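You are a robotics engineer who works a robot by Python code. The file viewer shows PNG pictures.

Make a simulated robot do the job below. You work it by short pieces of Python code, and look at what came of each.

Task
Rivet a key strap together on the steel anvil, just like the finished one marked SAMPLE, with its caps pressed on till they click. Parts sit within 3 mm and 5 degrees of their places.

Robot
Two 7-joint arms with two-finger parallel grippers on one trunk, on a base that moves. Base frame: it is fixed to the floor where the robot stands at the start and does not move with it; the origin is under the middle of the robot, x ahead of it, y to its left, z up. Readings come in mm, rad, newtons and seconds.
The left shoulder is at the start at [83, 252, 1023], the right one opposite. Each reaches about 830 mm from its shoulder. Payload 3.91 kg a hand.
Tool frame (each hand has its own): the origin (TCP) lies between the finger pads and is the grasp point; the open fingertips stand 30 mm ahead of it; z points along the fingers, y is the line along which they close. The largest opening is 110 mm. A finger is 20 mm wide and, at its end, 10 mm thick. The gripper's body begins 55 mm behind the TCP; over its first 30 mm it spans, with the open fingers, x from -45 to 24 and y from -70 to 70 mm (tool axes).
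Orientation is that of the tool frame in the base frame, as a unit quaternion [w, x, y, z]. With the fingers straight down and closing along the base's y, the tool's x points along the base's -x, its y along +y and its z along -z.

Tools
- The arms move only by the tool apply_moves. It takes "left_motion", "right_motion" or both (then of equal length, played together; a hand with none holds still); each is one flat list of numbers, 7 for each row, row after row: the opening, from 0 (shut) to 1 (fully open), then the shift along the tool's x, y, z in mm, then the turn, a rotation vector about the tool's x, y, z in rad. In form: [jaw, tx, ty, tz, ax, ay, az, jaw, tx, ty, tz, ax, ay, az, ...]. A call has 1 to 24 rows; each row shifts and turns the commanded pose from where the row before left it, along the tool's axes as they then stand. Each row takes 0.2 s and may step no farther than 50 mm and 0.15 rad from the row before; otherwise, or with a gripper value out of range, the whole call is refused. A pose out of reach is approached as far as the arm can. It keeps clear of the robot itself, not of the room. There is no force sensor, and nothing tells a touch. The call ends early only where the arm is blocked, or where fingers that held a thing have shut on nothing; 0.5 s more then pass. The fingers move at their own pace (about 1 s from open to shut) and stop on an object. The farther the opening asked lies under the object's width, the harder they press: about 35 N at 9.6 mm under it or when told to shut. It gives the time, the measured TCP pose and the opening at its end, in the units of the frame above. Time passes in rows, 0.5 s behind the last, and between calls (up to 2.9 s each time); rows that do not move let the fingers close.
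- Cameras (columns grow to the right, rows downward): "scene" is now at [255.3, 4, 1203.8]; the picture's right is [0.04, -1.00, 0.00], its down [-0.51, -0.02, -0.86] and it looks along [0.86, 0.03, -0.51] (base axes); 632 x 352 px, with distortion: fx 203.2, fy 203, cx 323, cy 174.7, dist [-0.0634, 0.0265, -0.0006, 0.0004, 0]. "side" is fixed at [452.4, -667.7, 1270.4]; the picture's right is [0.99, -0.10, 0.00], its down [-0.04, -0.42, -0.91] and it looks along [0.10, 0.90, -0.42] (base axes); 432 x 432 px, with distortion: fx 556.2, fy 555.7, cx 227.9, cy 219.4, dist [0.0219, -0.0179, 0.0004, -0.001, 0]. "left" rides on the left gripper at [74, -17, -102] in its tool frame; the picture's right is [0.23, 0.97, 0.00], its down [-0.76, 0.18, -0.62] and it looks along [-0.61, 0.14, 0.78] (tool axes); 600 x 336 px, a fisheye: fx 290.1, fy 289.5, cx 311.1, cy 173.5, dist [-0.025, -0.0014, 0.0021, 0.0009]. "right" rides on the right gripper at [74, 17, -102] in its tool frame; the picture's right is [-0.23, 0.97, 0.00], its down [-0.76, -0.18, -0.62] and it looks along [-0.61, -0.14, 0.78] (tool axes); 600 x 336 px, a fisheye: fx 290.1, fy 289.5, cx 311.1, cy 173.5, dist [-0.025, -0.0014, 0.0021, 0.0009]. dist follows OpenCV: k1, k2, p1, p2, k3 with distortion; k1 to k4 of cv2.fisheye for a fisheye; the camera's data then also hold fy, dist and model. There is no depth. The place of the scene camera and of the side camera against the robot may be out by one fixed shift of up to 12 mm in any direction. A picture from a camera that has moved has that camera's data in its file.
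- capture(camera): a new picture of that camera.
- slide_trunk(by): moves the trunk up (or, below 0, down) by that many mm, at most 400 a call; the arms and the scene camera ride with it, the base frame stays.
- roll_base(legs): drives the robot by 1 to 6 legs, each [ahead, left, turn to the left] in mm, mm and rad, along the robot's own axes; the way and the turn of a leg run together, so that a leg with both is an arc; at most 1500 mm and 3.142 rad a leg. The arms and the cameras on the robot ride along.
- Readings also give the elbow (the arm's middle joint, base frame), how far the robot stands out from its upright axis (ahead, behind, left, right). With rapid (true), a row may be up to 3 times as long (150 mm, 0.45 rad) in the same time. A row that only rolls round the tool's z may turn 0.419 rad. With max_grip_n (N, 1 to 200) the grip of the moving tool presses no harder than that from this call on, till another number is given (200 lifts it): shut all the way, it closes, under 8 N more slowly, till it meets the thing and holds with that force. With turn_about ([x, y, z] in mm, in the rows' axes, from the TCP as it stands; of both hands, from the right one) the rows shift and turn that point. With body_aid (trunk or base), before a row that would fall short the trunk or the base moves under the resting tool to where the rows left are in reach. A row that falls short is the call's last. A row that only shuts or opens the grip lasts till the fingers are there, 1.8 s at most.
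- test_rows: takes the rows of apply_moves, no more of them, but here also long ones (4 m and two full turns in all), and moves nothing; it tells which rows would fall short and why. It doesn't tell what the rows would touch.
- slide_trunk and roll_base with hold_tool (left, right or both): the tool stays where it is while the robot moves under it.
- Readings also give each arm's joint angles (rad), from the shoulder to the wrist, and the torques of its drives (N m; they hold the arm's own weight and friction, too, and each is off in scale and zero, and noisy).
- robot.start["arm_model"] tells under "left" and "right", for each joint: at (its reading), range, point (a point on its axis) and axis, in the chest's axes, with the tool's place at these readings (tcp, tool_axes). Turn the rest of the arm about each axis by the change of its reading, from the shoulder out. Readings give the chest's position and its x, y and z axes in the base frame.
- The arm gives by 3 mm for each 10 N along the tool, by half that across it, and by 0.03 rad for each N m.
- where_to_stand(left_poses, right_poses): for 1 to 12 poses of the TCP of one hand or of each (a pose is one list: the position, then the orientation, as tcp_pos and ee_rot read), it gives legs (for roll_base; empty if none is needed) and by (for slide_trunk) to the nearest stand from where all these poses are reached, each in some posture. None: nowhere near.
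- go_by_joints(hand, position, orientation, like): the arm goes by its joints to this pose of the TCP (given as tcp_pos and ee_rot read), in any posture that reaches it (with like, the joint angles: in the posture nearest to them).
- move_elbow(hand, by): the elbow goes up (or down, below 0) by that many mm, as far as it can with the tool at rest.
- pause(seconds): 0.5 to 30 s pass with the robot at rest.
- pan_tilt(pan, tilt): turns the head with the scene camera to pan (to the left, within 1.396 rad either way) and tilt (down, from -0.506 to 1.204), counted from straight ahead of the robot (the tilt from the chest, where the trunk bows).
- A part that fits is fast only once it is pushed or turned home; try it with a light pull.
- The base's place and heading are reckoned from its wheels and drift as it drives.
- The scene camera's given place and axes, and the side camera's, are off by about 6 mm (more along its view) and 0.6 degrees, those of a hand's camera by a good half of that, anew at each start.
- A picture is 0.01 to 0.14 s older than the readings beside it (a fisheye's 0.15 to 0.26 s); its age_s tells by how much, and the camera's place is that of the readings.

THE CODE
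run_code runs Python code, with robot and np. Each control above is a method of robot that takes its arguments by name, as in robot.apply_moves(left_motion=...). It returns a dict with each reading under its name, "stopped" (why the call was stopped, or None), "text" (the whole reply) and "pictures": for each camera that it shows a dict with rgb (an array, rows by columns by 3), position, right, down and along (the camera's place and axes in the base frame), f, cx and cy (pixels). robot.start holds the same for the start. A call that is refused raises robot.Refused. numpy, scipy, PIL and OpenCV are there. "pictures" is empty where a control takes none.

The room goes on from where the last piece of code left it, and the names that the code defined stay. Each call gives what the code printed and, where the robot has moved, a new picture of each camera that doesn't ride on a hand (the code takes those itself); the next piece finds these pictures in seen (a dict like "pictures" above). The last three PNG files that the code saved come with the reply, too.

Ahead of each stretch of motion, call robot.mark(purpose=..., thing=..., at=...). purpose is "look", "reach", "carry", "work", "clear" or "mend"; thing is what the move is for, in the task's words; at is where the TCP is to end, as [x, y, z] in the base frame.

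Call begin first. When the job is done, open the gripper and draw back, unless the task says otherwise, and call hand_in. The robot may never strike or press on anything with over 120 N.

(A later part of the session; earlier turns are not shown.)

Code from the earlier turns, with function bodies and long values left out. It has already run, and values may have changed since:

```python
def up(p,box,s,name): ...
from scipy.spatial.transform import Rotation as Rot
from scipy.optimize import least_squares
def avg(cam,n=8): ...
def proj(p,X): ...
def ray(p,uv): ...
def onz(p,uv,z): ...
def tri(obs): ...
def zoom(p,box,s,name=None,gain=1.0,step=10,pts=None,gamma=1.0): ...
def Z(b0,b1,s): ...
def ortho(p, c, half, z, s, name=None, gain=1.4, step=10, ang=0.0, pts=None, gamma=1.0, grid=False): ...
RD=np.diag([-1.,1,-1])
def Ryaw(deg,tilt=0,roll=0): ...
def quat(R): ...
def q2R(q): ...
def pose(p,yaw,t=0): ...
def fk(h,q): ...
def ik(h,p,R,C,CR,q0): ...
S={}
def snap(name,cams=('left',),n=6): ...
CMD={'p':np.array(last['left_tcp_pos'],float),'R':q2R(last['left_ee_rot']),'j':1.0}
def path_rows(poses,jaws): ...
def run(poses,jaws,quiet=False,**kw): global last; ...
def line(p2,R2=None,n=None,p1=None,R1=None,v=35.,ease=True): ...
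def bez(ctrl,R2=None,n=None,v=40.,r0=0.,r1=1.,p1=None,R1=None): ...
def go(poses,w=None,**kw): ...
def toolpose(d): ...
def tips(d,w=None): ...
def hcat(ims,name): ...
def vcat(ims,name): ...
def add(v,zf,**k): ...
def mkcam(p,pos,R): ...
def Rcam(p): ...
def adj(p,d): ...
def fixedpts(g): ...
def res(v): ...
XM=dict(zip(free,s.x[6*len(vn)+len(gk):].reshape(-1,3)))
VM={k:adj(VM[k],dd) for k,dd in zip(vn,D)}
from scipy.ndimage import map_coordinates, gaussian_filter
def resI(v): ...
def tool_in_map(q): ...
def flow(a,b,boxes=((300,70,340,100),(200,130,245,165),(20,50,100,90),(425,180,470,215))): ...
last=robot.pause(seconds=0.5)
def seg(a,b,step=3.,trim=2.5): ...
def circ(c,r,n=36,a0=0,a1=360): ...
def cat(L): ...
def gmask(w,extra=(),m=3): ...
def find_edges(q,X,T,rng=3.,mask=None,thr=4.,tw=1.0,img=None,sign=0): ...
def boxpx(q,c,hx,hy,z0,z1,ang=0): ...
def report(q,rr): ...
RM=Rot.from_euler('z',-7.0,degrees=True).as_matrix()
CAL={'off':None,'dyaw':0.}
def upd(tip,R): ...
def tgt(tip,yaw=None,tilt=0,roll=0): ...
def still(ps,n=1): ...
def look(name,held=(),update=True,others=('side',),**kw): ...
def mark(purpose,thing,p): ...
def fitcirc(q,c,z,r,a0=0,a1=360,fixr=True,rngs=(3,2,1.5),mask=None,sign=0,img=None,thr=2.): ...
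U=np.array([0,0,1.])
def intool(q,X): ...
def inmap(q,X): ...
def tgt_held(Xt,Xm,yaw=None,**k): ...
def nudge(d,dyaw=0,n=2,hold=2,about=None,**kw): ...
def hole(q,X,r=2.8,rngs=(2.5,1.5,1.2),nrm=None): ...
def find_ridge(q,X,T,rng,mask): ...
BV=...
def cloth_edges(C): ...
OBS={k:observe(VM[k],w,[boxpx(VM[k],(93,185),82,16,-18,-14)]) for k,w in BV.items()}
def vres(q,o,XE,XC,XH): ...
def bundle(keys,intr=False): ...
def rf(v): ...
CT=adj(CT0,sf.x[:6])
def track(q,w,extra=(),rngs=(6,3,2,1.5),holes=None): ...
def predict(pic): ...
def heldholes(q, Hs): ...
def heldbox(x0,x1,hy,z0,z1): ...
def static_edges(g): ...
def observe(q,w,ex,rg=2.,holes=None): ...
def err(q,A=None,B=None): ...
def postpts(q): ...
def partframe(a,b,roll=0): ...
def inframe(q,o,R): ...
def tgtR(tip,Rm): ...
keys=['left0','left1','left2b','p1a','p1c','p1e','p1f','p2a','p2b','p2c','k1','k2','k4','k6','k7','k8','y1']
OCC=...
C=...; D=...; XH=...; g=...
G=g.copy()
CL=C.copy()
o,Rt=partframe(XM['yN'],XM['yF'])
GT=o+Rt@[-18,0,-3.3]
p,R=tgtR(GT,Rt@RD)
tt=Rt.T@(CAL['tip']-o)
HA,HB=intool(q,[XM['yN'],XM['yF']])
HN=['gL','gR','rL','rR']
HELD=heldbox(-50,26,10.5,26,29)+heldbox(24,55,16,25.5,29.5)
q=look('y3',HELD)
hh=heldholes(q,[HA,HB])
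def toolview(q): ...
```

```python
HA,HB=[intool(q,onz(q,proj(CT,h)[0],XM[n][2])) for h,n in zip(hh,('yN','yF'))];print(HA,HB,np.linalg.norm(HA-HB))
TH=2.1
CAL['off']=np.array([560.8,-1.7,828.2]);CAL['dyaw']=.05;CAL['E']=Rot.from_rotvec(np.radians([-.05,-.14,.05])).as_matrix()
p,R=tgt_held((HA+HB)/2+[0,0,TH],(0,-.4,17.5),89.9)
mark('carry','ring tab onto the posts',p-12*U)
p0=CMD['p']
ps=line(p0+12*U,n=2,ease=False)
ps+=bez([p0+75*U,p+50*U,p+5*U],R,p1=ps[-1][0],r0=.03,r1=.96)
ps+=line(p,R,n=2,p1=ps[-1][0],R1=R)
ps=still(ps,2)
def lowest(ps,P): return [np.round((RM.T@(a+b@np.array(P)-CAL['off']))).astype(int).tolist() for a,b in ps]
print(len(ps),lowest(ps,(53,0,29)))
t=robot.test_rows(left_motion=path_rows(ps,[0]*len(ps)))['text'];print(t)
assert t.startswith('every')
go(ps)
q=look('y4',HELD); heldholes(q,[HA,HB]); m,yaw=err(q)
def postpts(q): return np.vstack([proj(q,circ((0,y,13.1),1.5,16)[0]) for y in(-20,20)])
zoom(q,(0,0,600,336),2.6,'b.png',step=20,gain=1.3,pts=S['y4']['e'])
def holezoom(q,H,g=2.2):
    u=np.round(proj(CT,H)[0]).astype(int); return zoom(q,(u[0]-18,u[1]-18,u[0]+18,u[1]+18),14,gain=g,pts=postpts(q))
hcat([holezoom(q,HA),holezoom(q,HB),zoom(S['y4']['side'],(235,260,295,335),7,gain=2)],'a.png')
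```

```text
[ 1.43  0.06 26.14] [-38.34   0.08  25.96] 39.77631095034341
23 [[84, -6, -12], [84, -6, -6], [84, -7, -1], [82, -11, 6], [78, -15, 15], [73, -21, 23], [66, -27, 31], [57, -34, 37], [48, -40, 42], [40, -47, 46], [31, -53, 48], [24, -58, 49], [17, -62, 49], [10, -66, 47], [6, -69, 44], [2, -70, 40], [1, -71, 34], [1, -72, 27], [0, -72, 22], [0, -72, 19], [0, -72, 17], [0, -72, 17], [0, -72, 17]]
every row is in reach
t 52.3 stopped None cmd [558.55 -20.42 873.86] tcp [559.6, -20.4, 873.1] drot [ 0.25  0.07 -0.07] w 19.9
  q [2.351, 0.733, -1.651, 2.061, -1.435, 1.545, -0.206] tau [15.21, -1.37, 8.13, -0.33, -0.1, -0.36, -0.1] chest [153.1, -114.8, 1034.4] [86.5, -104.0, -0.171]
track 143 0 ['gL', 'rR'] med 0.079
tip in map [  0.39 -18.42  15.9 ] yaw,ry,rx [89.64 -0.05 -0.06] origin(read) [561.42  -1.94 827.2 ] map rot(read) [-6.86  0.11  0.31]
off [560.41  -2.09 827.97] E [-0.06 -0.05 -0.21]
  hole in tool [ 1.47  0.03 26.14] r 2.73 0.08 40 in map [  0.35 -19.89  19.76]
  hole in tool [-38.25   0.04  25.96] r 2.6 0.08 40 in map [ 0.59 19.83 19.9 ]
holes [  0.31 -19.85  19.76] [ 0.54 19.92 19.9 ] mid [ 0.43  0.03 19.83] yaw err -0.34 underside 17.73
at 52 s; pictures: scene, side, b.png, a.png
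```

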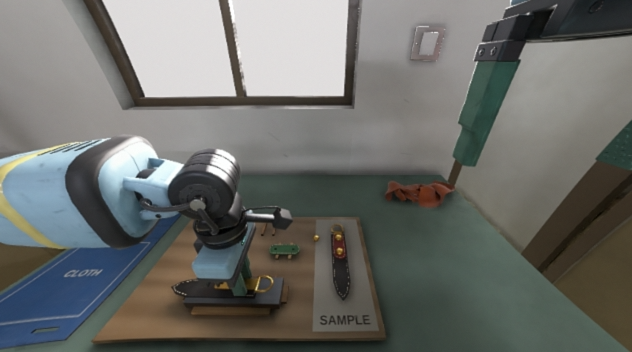

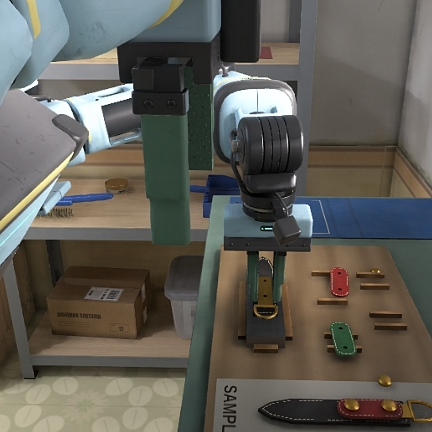

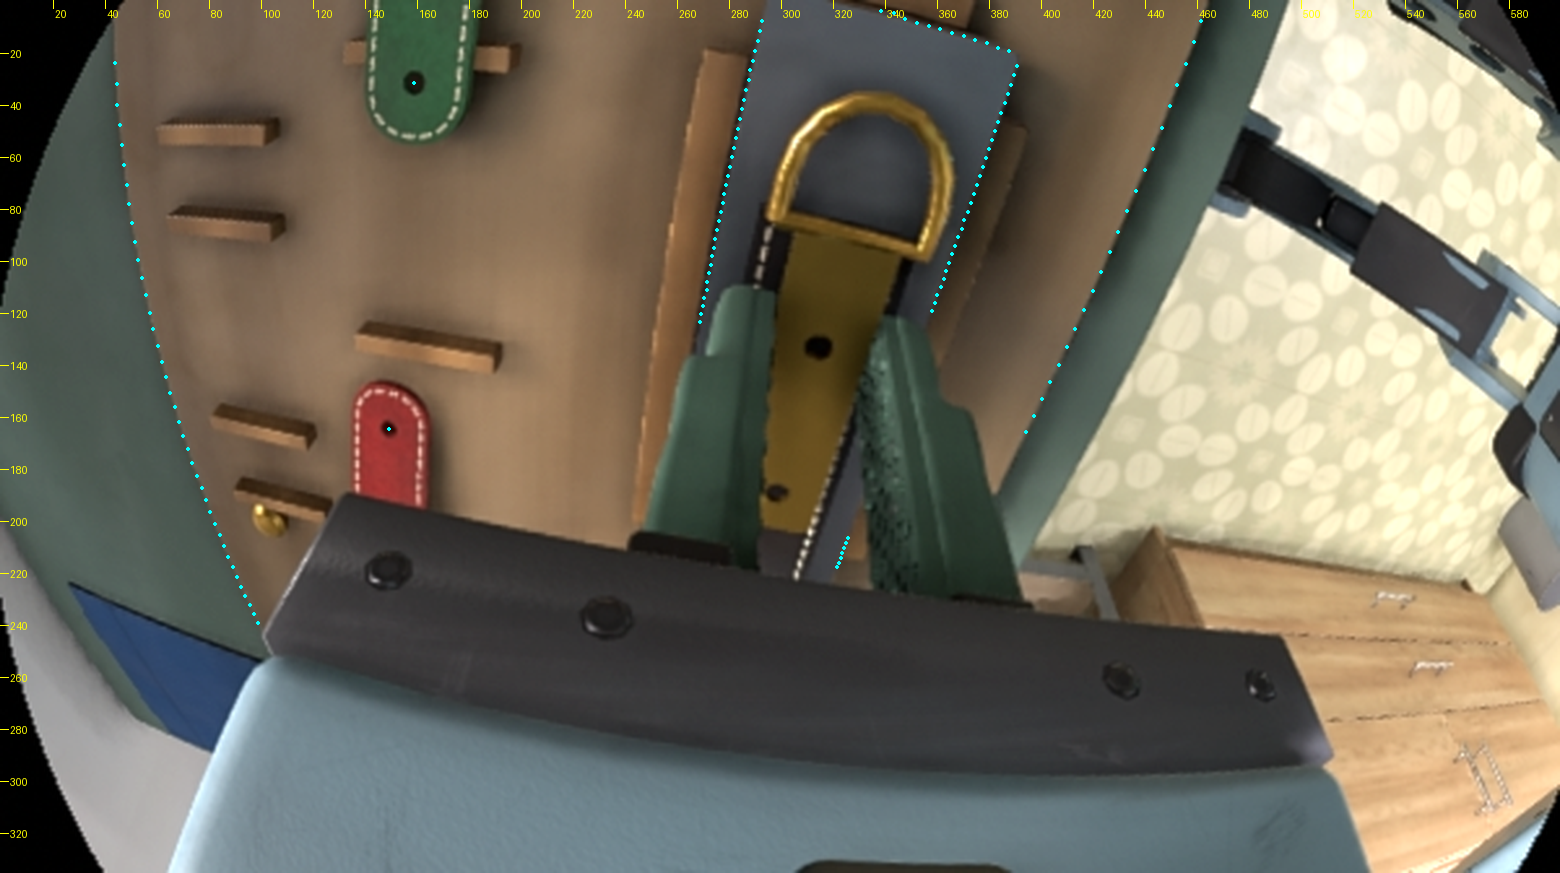

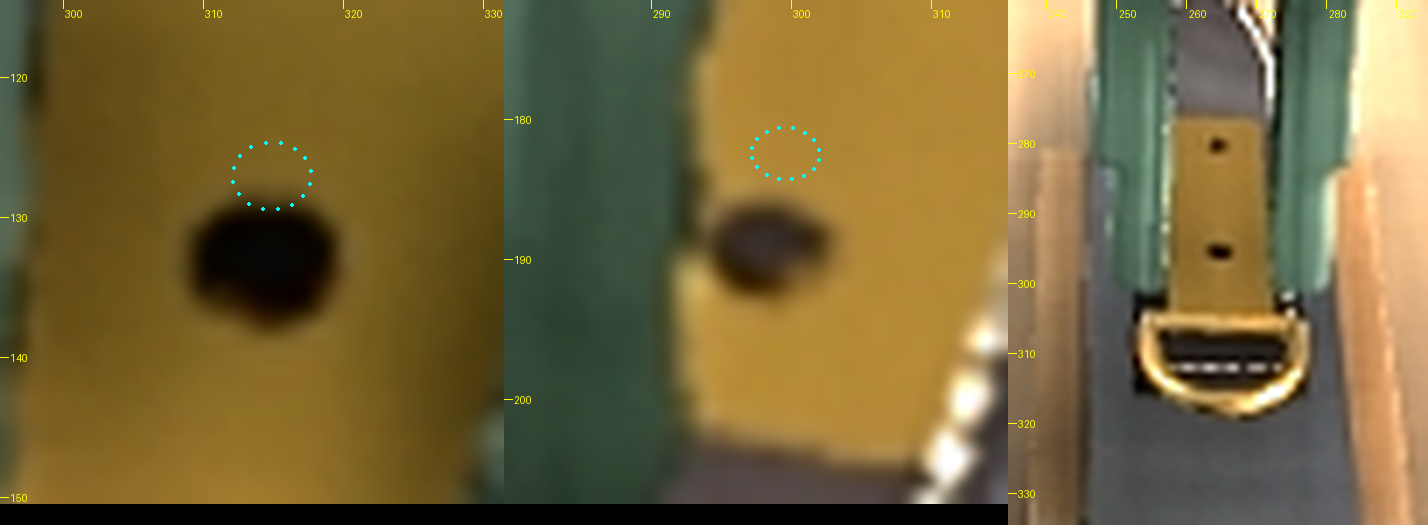

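```python
def settle(dx,dy,dyaw,dzs,about=None,hold=2):
    about=(HA+HB)/2 if about is None else about
    R=Rot.from_euler('z',dyaw,degrees=True).as_matrix()@CMD['R']; p=CMD['p']+RM@[dx,dy,0]+CMD['R']@about-R@about
    return go(still([(p+dz*U,R) for dz in dzs],hold))
settle(-.35,-.3,.3,[-1.8,-3.8,-5.6])
q=look('y5',HELD); m,yaw=err(q)
hcat([holezoom(q,HA),holezoom(q,HB),zoom(S['y5']['side'],(235,260,295,335),7,gain=2)],'a.png')
```

```text
t 53.4 stopped None cmd [558.26 -20.69 868.26] tcp [559.3, -21.1, 869.1] drot [ 0.16 -0.01  0.2 ] w 19.9
  q [2.34, 0.735, -1.656, 2.065, -1.449, 1.538, -0.194] tau [15.15, -2.84, 8.48, -0.37, -0.05, -0.19, -0.05] chest [153.1, -114.9, 1034.4] [86.5, -104.0, -0.171]
track 138 0 ['gL', 'rR'] med 0.076
tip in map [ -0.29 -18.49  10.21] yaw,ry,rx [90.16 -0.08 -0.09] origin(read) [561.85  -2.7  828.89] map rot(read) [-6.8   0.06  0.26]
off [560.8   -2.37 828.05] E [-0.09 -0.08  0.01]
holes [ -0.35 -19.92  14.07] [-0.48 19.86 14.19] mid [-0.42 -0.03 14.13] yaw err 0.18 underside 12.03
at 53 s; pictures: scene, side, a.png
```

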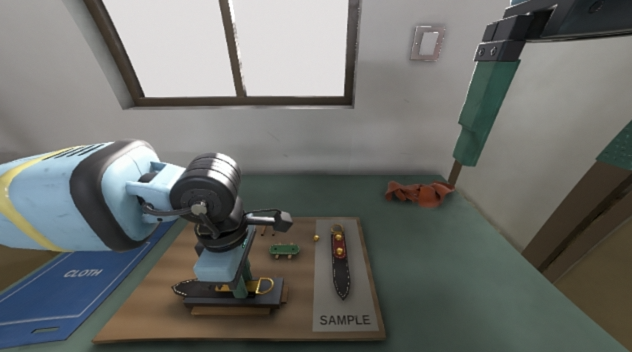

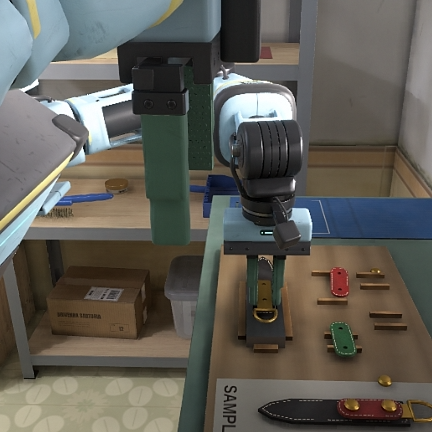

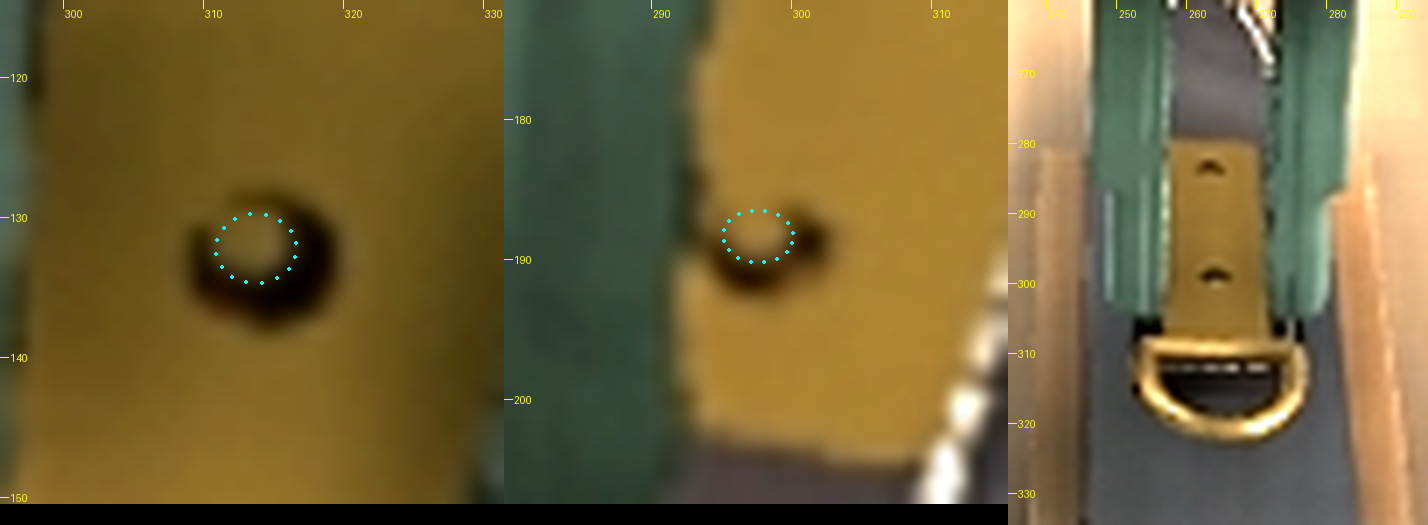

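```python
settle(.3,-.35,-.1,[-1.5,-3.5,-5.3])
q=look('y6',HELD); m,yaw=err(q)
hcat([holezoom(q,HA),holezoom(q,HB),zoom(S['y6']['side'],(235,260,295,335),7,gain=2)],'a.png')
orr,Rr=partframe(XM['rR'],XM['rL']);print(orr,Rot.from_matrix(Rr).as_euler('ZYX',degrees=True))
hcat([ortho(inframe(VM[k],orr,Rr),(0,0),(42,22),0,7,grid=True,step=5) for k in('left1','k1','k4','y1','y2')],'b.png')
# roll of the patch from its two stitch rows
for roll in (-4,-2,0,2,4):
    _,R_=partframe(XM['rR'],XM['rL'],roll); out=[]
    for k in('k1','k2','k4','k7','y1','y2'):
        qq=inframe(VM[k],orr,R_); row=[]
        for s_ in(-1,1):
            ys=s_*11+np.arange(-3,3.01,.1); xs=np.arange(-18,18,.5)
            uv=proj(qq,[(x,y,0) for y in ys for x in xs]); v=map_coordinates(qq['rgb'][...,1].astype(float),[uv[:,1],uv[:,0]],order=1).reshape(len(ys),-1).mean(1)
            w_=np.clip(v-(v.max()*.75+v.min()*.25),0,None); row.append((w_*ys).sum()/w_.sum())
        out.append(row)
    out=np.array(out);print(roll,out.T,out.std(0))
```

```text
t 54.5 stopped None cmd [558.48 -21.07 862.96] tcp [559.0, -21.9, 863.8] drot [ 0.16 -0.01  0.3 ] w 19.9
  q [2.332, 0.733, -1.662, 2.065, -1.459, 1.531, -0.19] tau [16.07, -2.1, 8.78, -0.02, -0.05, -0.25, -0.13] chest [153.1, -114.9, 1034.4] [86.5, -104.0, -0.171]
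track 134 0 ['gL', 'rR'] med 0.089
tip in map [ -0.09 -19.02   5.07] yaw,ry,rx [90.14 -0.06 -0.09] origin(read) [561.41  -2.95 828.73] map rot(read) [-6.79  0.04  0.26]
off [560.89  -2.2  827.9 ] E [-0.09 -0.06  0.09]
holes [ -0.15 -20.45   8.93] [-0.27 19.33  9.05] mid [-0.21 -0.56  8.99] yaw err 0.17 underside 6.89
[117.92  71.32 -10.31] [83.78 -7.66  0.  ]
-4 [[-10.66 -10.59 -11.05 -11.   -11.15 -11.08]
 [ 10.6   10.53  11.12  11.06  11.1   11.06]] [0.21 0.25]
-2 [[-11.03 -11.   -11.23 -11.19 -11.33 -11.28]
 [ 10.91  10.88  11.24  11.21  11.22  11.19]] [0.12 0.15]
0 [[-11.45 -11.47 -11.43 -11.41 -11.53 -11.5 ]
 [ 11.26  11.26  11.39  11.37  11.36  11.34]] [0.04 0.05]
2 [[-11.92 -11.99 -11.65 -11.65 -11.75 -11.74]
 [ 11.64  11.69  11.56  11.56  11.51  11.51]] [0.13 0.07]
4 [[-12.45 -12.58 -11.89 -11.92 -11.99 -12.01]
 [ 12.07  12.17  11.74  11.76  11.69  11.7 ]] [0.27 0.19]
at 55 s; pictures: scene, side, a.png, b.png
```

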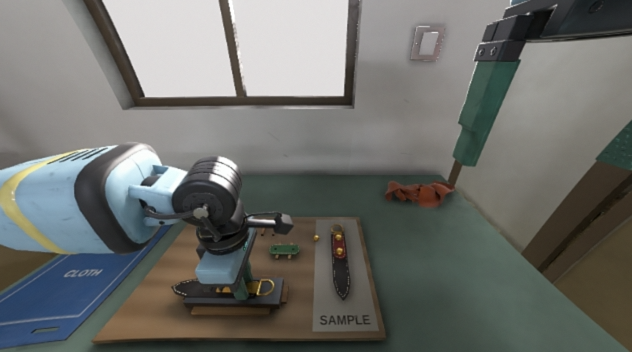

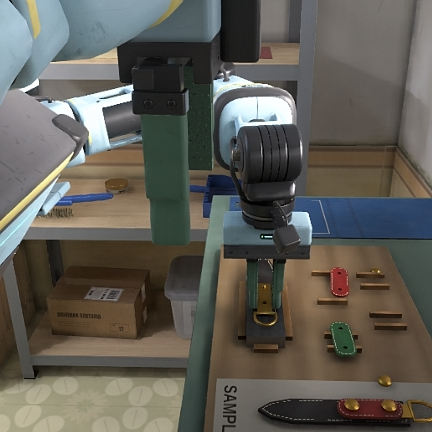

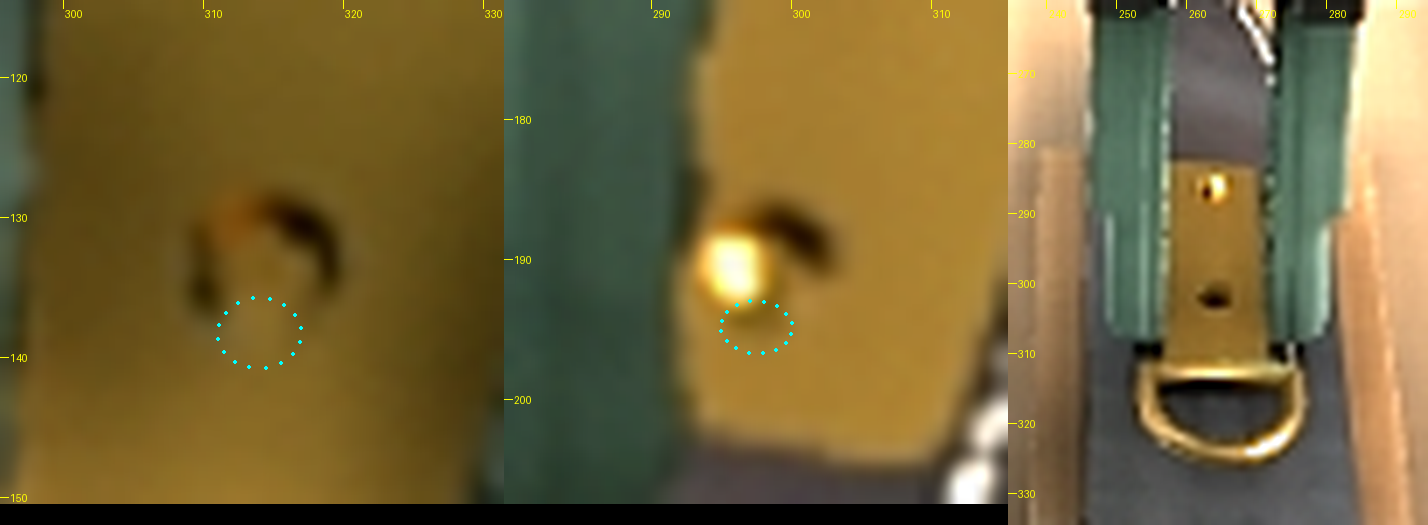

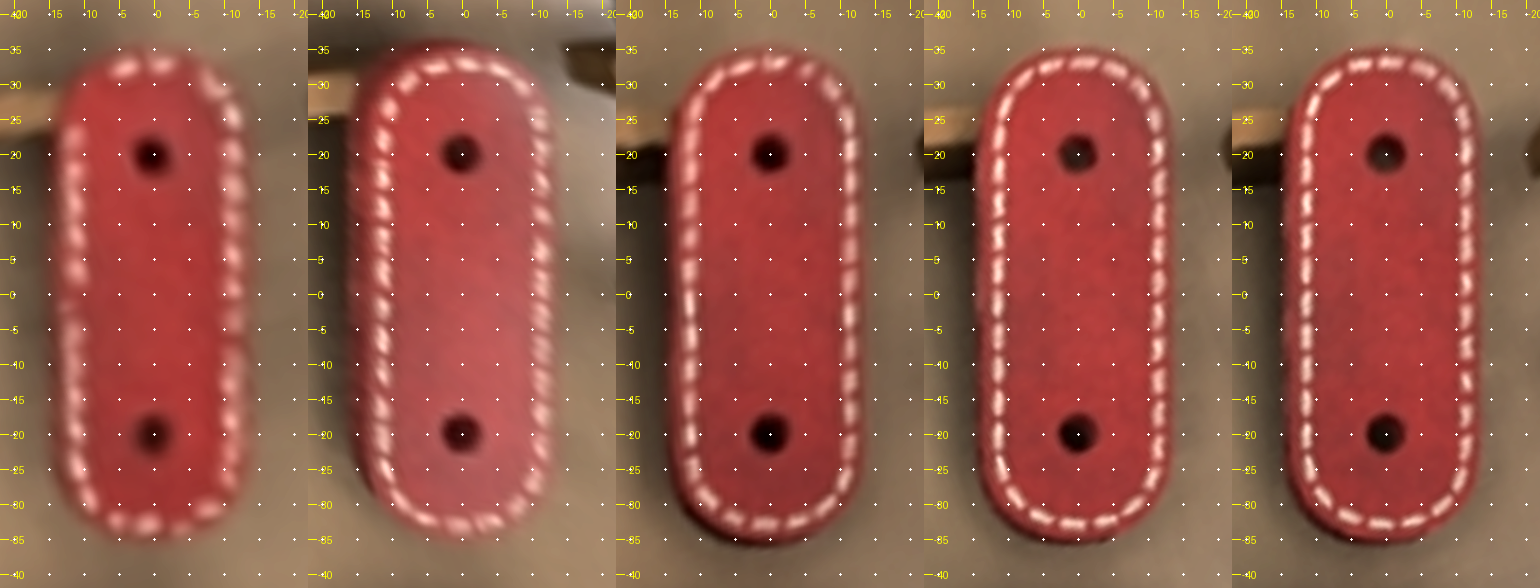

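```python
p0=CMD['p'];R0=CMD['R']
mark('clear','ring tab',p0)
go([(p0,R0)],35,quiet=True)
OCC=[((0,40),17,80,0,4.3),((0,-20),10,52,4,7),((0,-58),16,15,3,7)]
q=look('y7')
orr,Rr=partframe(XM['rR'],XM['rL'],.3)
CAL['off']=np.array([561.6,-2.0,828.2]);CAL['dyaw']=-.1
GT=orr+Rr@[0,0,-3.3]
p,R=tgtR(GT+13*Rr[:,2],Rr@RD)
mark('reach','red patch',tgtR(GT,Rr@RD)[0])
ps=line(p0+16*U,n=2,ease=False)
ps+=bez([p0+42*U,p+45*U,p],R,p1=ps[-1][0],n=8)
go(still(ps,2))
q=look('r1',others=('side','scene'))
hcat([ortho(inframe(q,orr,Rr),(0,0),(45,40),0,7,grid=True,step=5),zoom(S['r1']['side'],(235,245,390,365),6,gain=1.6)],'a.png')
zoom(q,(0,0,600,336),2.6,'b.png',step=20,gain=1.3,pts=S['r1']['e'])
print('tip in patch frame',Rr.T@(CAL['tip']-orr),Rot.from_matrix(Rr.T@CAL['R']@RD).as_euler('ZYX',degrees=True))
hcat([zoom(VM[k],(270,25,380,220),5,gain=1.8) for k in('y6','y7')],'c.png')
```

```text
t 55.1 stopped None cmd [558.48 -21.07 862.96] tcp [559.0, -21.9, 863.8] drot [ 0.16 -0.01  0.3 ] w 34.6
track 139 0 ['gL', 'rR'] med 0.088
tip in map [ -0.17 -19.13   5.11] yaw,ry,rx [90.16 -0.06 -0.05] origin(read) [561.51  -2.85 828.69] map rot(read) [-6.81  0.04  0.22]
off [560.98  -2.1  827.85] E [-0.05 -0.06  0.11]
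t 58.0 stopped None cmd [686.34  49.22 857.23] tcp [687.0, 49.6, 856.9] drot [-0.02  0.09  0.08] w 34.6
  q [2.349, 0.719, -1.74, 1.634, -1.531, 1.614, -0.726] tau [17.66, -1.9, 8.1, -0.76, -0.12, -0.26, -0.06] chest [153.4, -114.2, 1030.6] [86.5, -104.0, -0.171]
track 126 0 ['rL', 'rR'] med 0.05
tip in map [118.26  70.4   -2.8 ] yaw,ry,rx [83.94 -0.43  7.63] origin(read) [561.74  -1.94 829.96] map rot(read) [-6.93  0.01 -0.  ]
off [561.13  -2.32 830.3 ] E [-0.02  0.08  0.02]
tip in patch frame [ 0.13 -0.39  7.57] [0.1  0.03 0.09]
at 58 s; pictures: scene, side, a.png, b.png, c.png
```

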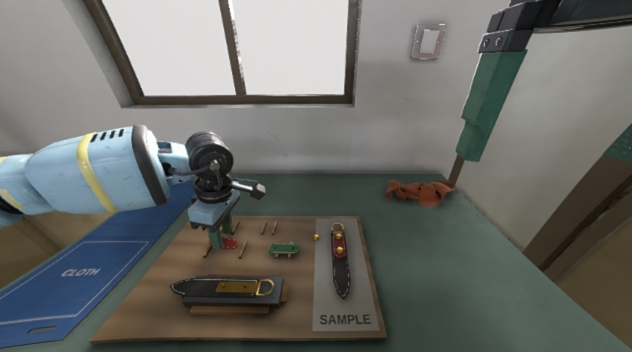

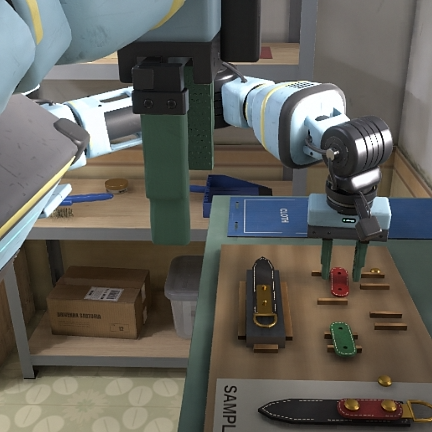

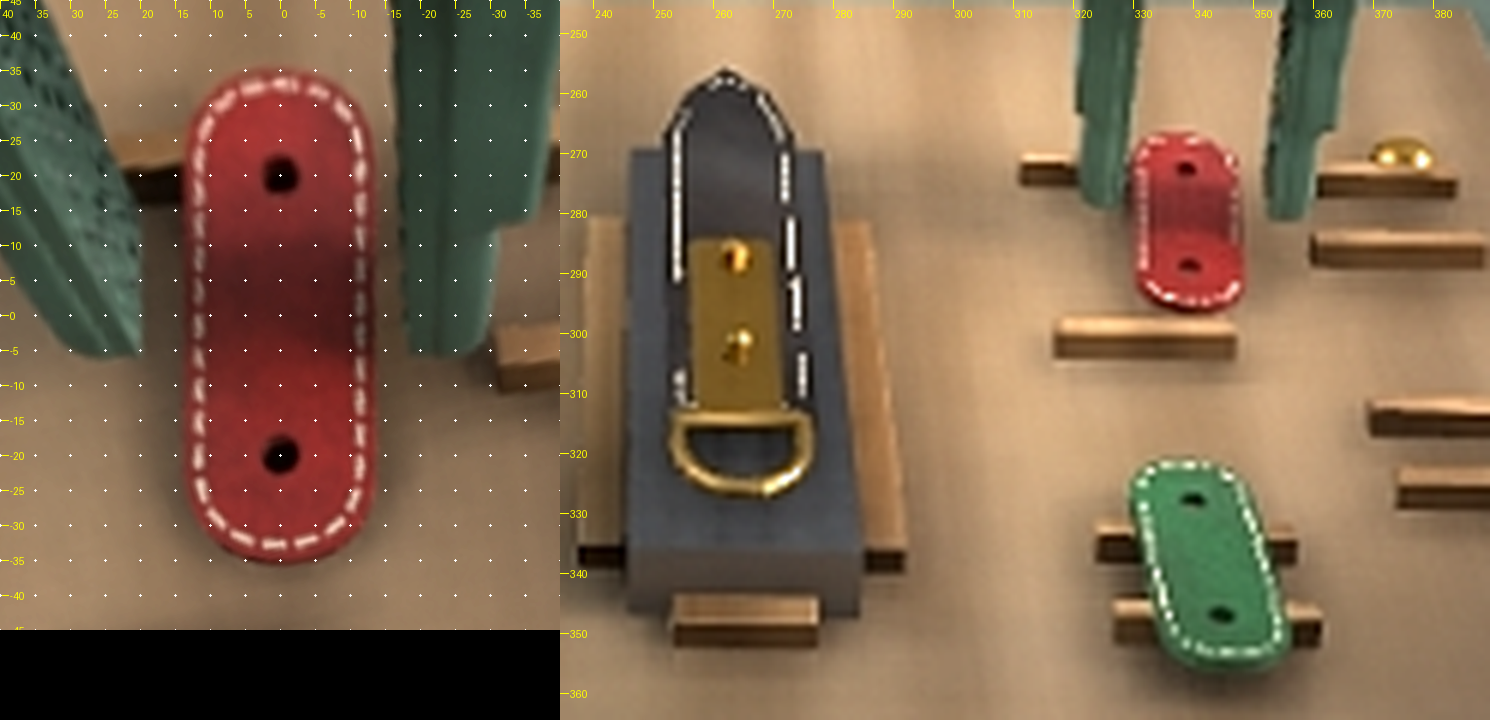

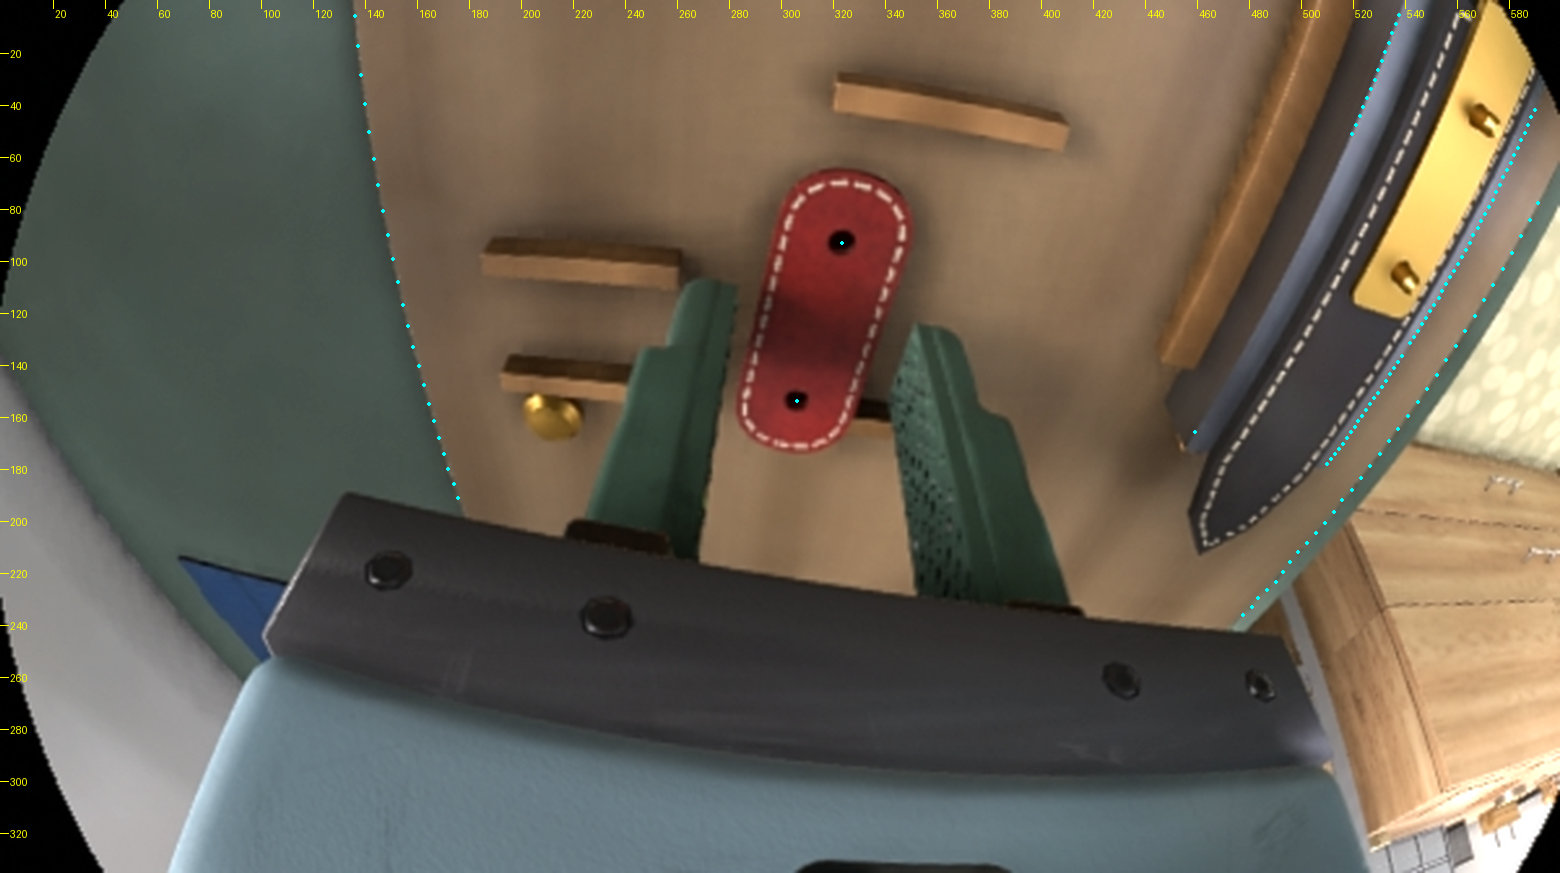

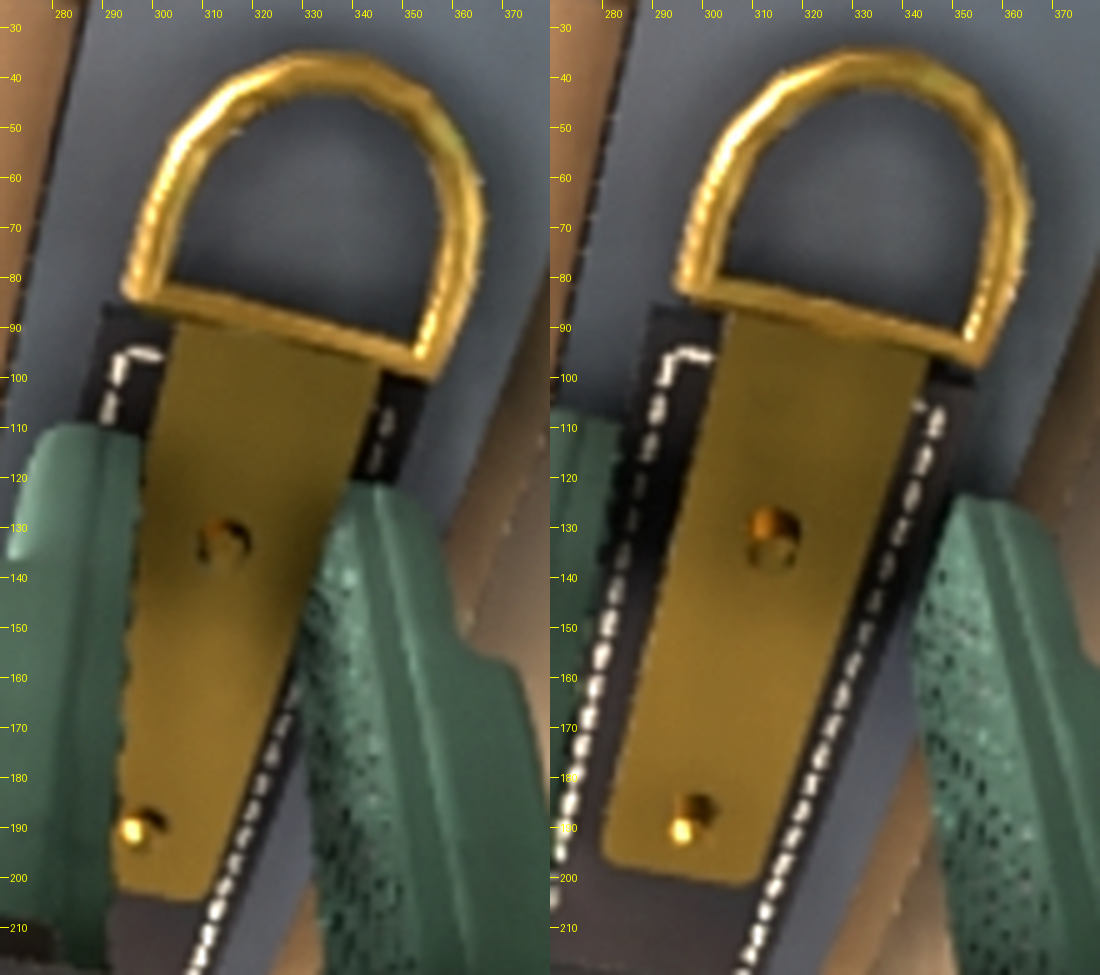

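```python
p,R=tgtR(GT,Rr@RD)
mark('reach','red patch',p)
go(still(line(p,R,n=3),2))
q=look('r2')
tt=Rr.T@(CAL['tip']-orr);print('tip in patch frame',tt,Rot.from_matrix(Rr.T@CAL['R']@RD).as_euler('ZYX',degrees=True))
if abs(tt[1])<1.2 and -4.8<tt[2]<-2.5 and 'rL' in q['obs']['h']:
    HA,HB=intool(q,[XM['rR'],XM['rL']]);print(HA,HB);HA[1]=0;HB[1]=0
    go([(CMD['p'],CMD['R'])],0,max_grip_n=20)
    q=look('r3'); hh=heldholes(q,[HA,HB])
hcat([ortho(inframe(VM['r2'],orr,Rr),(0,0),(45,35),0,7,grid=True,step=5),ortho(inframe(q,orr,Rr),(0,0),(45,35),0,7,grid=True,step=5),zoom(avg('side'),(310,240,390,315),7,gain=1.6)],'a.png')
```

```text
t 59.1 stopped None cmd [686.19  50.61 846.45] tcp [685.7, 50.9, 847.8] drot [0.15 0.07 0.2 ] w 34.6
  q [2.332, 0.724, -1.745, 1.637, -1.545, 1.599, -0.724] tau [17.9, -1.9, 8.43, -0.42, -0.11, -0.13, -0.07] chest [153.4, -114.2, 1030.6] [86.5, -104.0, -0.171]
track 96 0 [] med 0.063
tip in map [118.06 108.13 -11.83] yaw,ry,rx [83.99 -0.43  7.68] origin(read) [556.06 -38.03 829.91] map rot(read) [-6.98 -0.    0.11]
off [556.6  -38.4  828.55] E [0.02 0.08 0.18]
tip in patch frame [36.08  3.82 -6.41] [ 0.15 -0.02  0.1 ]
at 59 s; pictures: scene, side, a.png
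```

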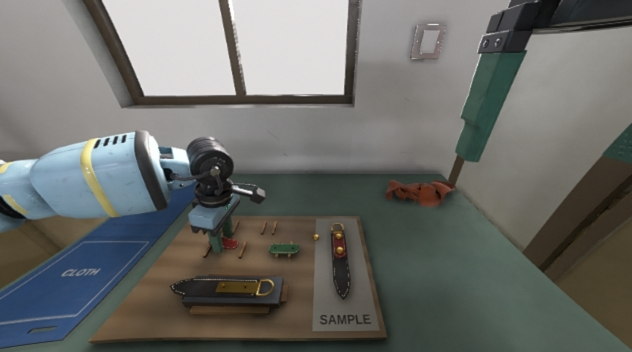

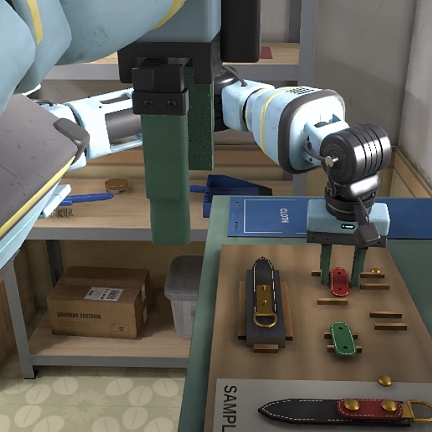

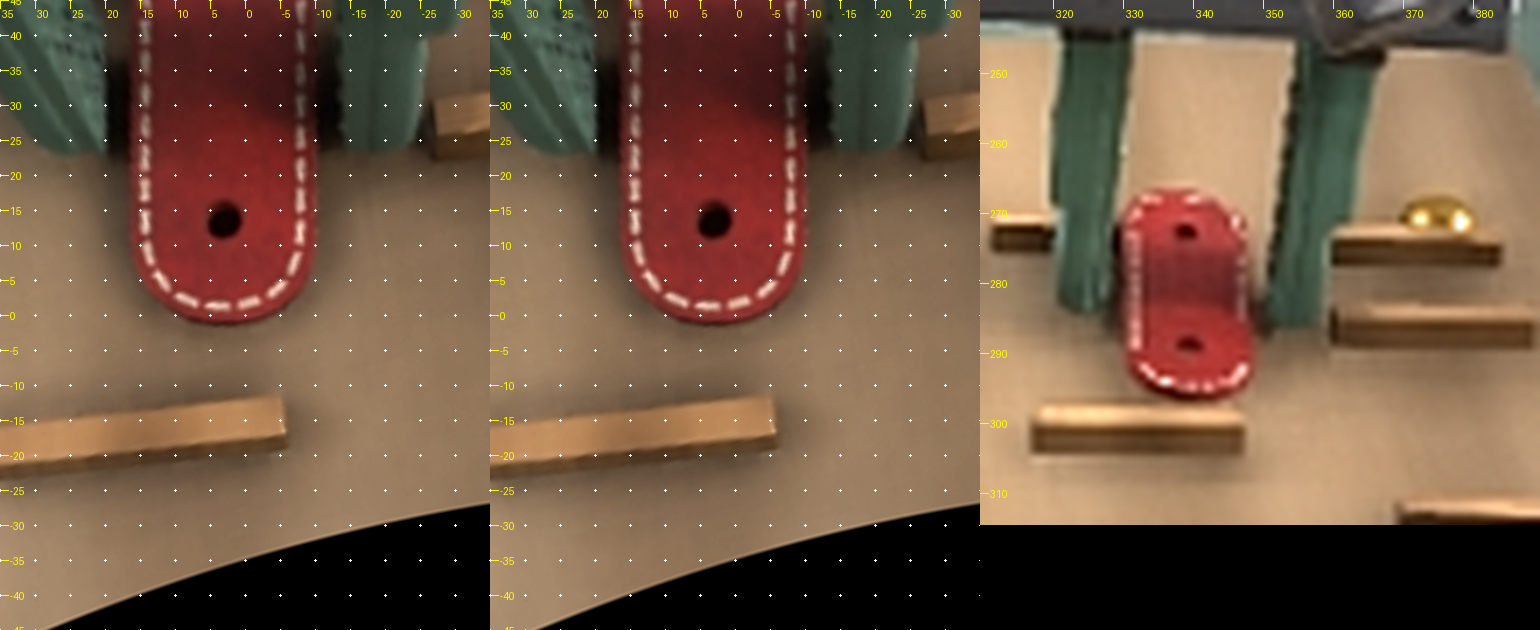

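```python
RAILS=[[80,120,17.],[150,190,59.5],[150,190,93.],[80,100,96.5],[150,190,-14.],[150,190,-42.5]]
def rail_obs(q,M,rg):
    out=[]
    for x0,x1,y in RAILS:
        X,T=seg((x0,y,-10),(x1,y,-10),3,2); e,n,ok=find_edges(q,X,T,min(rg,3),M,thr=8,sign=1)
        if (y-q['position'][1])/(q['position'][2]+10)<.33: ok[:]=False
        out.append((X,e,n,ok))
    return out
acc=[[] for _ in RAILS]
for k in('k4','k6','k7','k8','y4','y5','y6','y7','r1','y1','y2'):
    ro=rail_obs(VM[k],gmask(S[k]['r']['left_gripper_width'],S[k]['ex']),2.5); row=[]
    for i,(X,e,n,ok) in enumerate(ro):
        if ok.sum()>3 and not(k[0]=='k' and i>=4): v=np.median([onz(VM[k],u,-10)[1] for u in e[ok]]); acc[i].append(v)
        else: v=np.nan
        row.append(v)
    print(k,np.array(row))
zoom(VM['y6'],(30,20,230,240),5,'a.png',pts=np.vstack([e[ok] for X,e,n,ok in rail_obs(VM['y6'],gmask(20),2.5)]))
```

```text
k4 [16.7  59.7  93.56 96.43   nan   nan]
k6 [16.69 59.71 93.69 96.61   nan   nan]
k7 [16.72 59.63 93.47 96.54   nan   nan]
k8 [16.66 59.58 93.48 96.43   nan   nan]
y4 [ 16.96  59.74  93.54    nan -14.09    nan]
y5 [ 16.95  59.67  93.61    nan -14.01 -41.86]
y6 [ 16.8   59.5   93.4     nan -14.18 -42.01]
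y7 [ 16.96  59.7   93.61    nan -14.02 -41.98]
r1 [  nan 59.74 93.68   nan   nan   nan]
y1 [  nan 59.57 93.52 96.71   nan   nan]
y2 [  nan 59.55 93.5  96.74   nan   nan]
at 59 s; pictures: a.png
```

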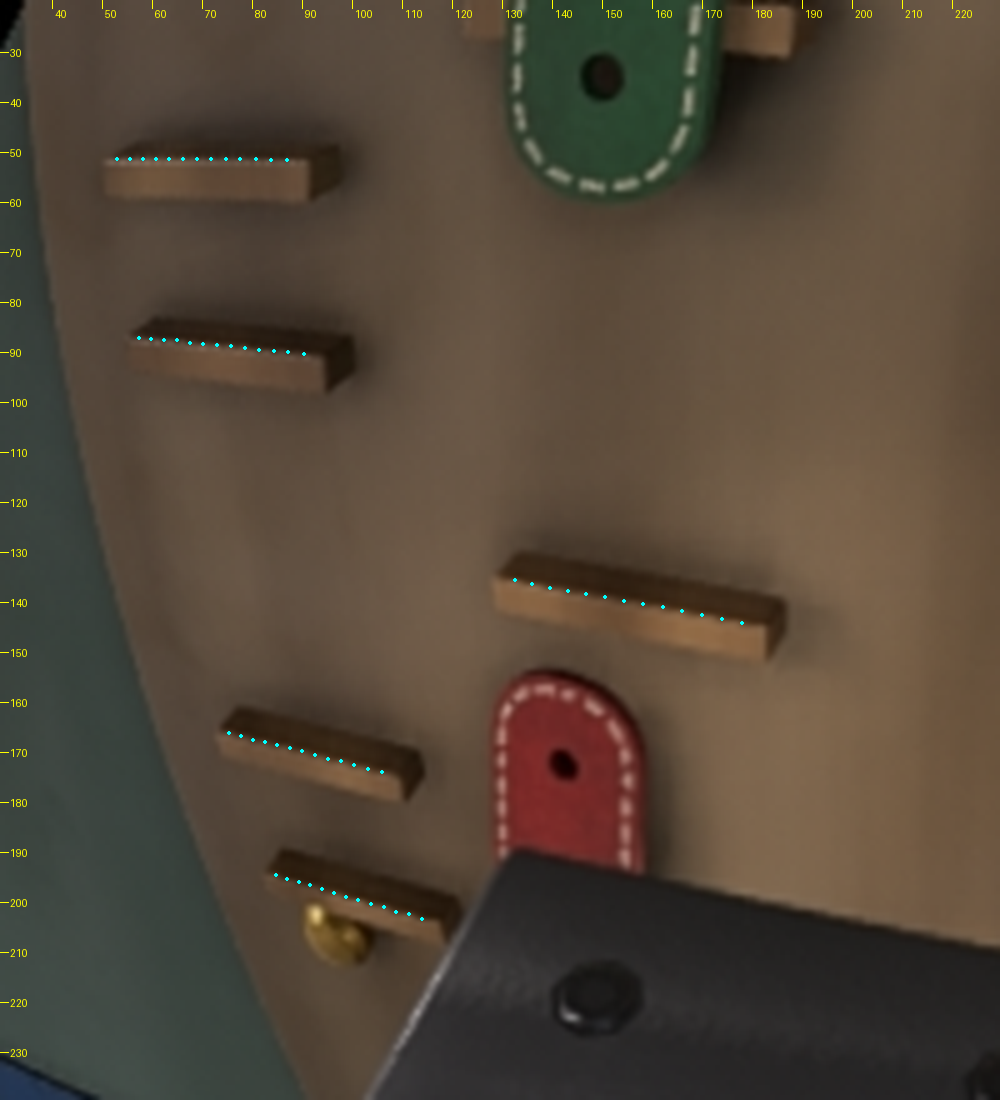

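```python
for r_,a_ in zip(RAILS,acc): r_[2]=float(np.mean(a_))
def track(q,w,extra=(),rngs=(6,3,2,1.5),holes=None):
    XE=cat(static_edges(G))[0];XC=cloth_edges(CL)[0];q0=q;M=gmask(w,extra)
    for i,rg in enumerate(rngs):
        o=observe(q,w,list(extra),rg,holes=holes if i>=1 else []); ro=rail_obs(q,M,rg)
        X,e,n,ok=[np.concatenate([r_[j] for r_ in ro]) for j in range(4)]
        def f(d):
            qq=adj(q,d); r=vres(qq,o,XE,XC,XM)
            if ok.any(): r=np.r_[r,np.sum((proj(qq,X[ok])-e[ok])*n[ok],1)]
            return np.r_[r,np.tile(Rot.from_matrix(Rcam(qq)@Rcam(q0).T).as_rotvec()*57.3*(2 if i==0 else .3),4),.05*(qq['position']-q0['position'])]
        s=least_squares(f,np.zeros(6),loss='cauchy',f_scale=rg/5,x_scale=[1,1,1,.005,.005,.005]); q=adj(q,s.x)
    print('track',o['e'][2].sum(),o['c'][2].sum(),ok.sum(),list(o['h']),'med',np.median(abs(s.fun)).round(3))
    q['obs']=o
    return q,np.vstack([e[ok],o['e'][0][o['e'][2]],o['c'][0][o['c'][2]]]+[[u] for u in o['h'].values()])
q=look('r2')
tt=Rr.T@(CAL['tip']-orr);print('tip in patch frame',tt,Rot.from_matrix(Rr.T@CAL['R']@RD).as_euler('ZYX',degrees=True))
if abs(tt[1])<1.2 and abs(tt[0])<2 and -4.8<tt[2]<0 and 'rL' in q['obs']['h']:
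    p=CMD['p']+RM@Rr@[0,0,min(0,-3.2-tt[2])]
    run([(p,CMD['R'])]*3,[CMD['j'],CMD['j'],0.],max_grip_n=20)
    HN=['gL','gR']; HELD=heldbox(-36,36,14,26,30)
    q=look('r3',HELD); HA,HB=intool(q,[XM['rR'],XM['rL']]);print(HA,HB);HA[1]=0;HB[1]=0
    hh=heldholes(q,[HA,HB])
hcat([ortho(inframe(VM['r2'],orr,Rr),(0,0),(45,35),0,7,grid=True,step=5),ortho(inframe(q,orr,Rr),(0,0),(45,35),0,7,grid=True,step=5),zoom(avg('side'),(310,240,390,315),7,gain=1.6)],'a.png')
```

```text
track 109 0 20 ['rL', 'rR'] med 0.071
tip in map [118.    71.96 -11.81] yaw,ry,rx [83.96 -0.44  7.67] origin(read) [560.53  -2.13 829.89] map rot(read) [-6.95  0.    0.12]
off [561.07  -2.51 828.53] E [0.02 0.07 0.15]
tip in patch frame [ 0.43 -0.01 -1.57] [ 0.12 -0.01  0.09]
t 60.4 stopped None cmd [686.23  50.82 844.84] tcp [686.5, 50.9, 844.5] drot [0.15 0.07 0.2 ] w 26.0
  q [2.328, 0.724, -1.745, 1.637, -1.546, 1.595, -0.724] tau [17.82, -1.71, 8.2, -0.25, -0.15, -0.13, -0.16] chest [153.4, -114.2, 1030.6] [86.5, -104.0, -0.171]
track 93 0 35 [] med 0.082
tip in map [117.98  72.   -13.75] yaw,ry,rx [83.97 -0.4   7.68] origin(read) [561.34  -2.18 828.52] map rot(read) [-6.96 -0.03  0.1 ]
off [561.12  -2.34 828.85] E [0.03 0.11 0.16]
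[20.2   0.05 26.5 ] [-19.77  -0.04  26.51]
  hole in tool [20.07  0.06 26.5 ] r 2.71 0.08 39 in map [115.79  51.76 -12.96]
  hole in tool [-19.91   0.02  26.51] r 2.64 0.08 40 in map [120.03  91.16  -7.63]
at 60 s; pictures: scene, side, a.png
```

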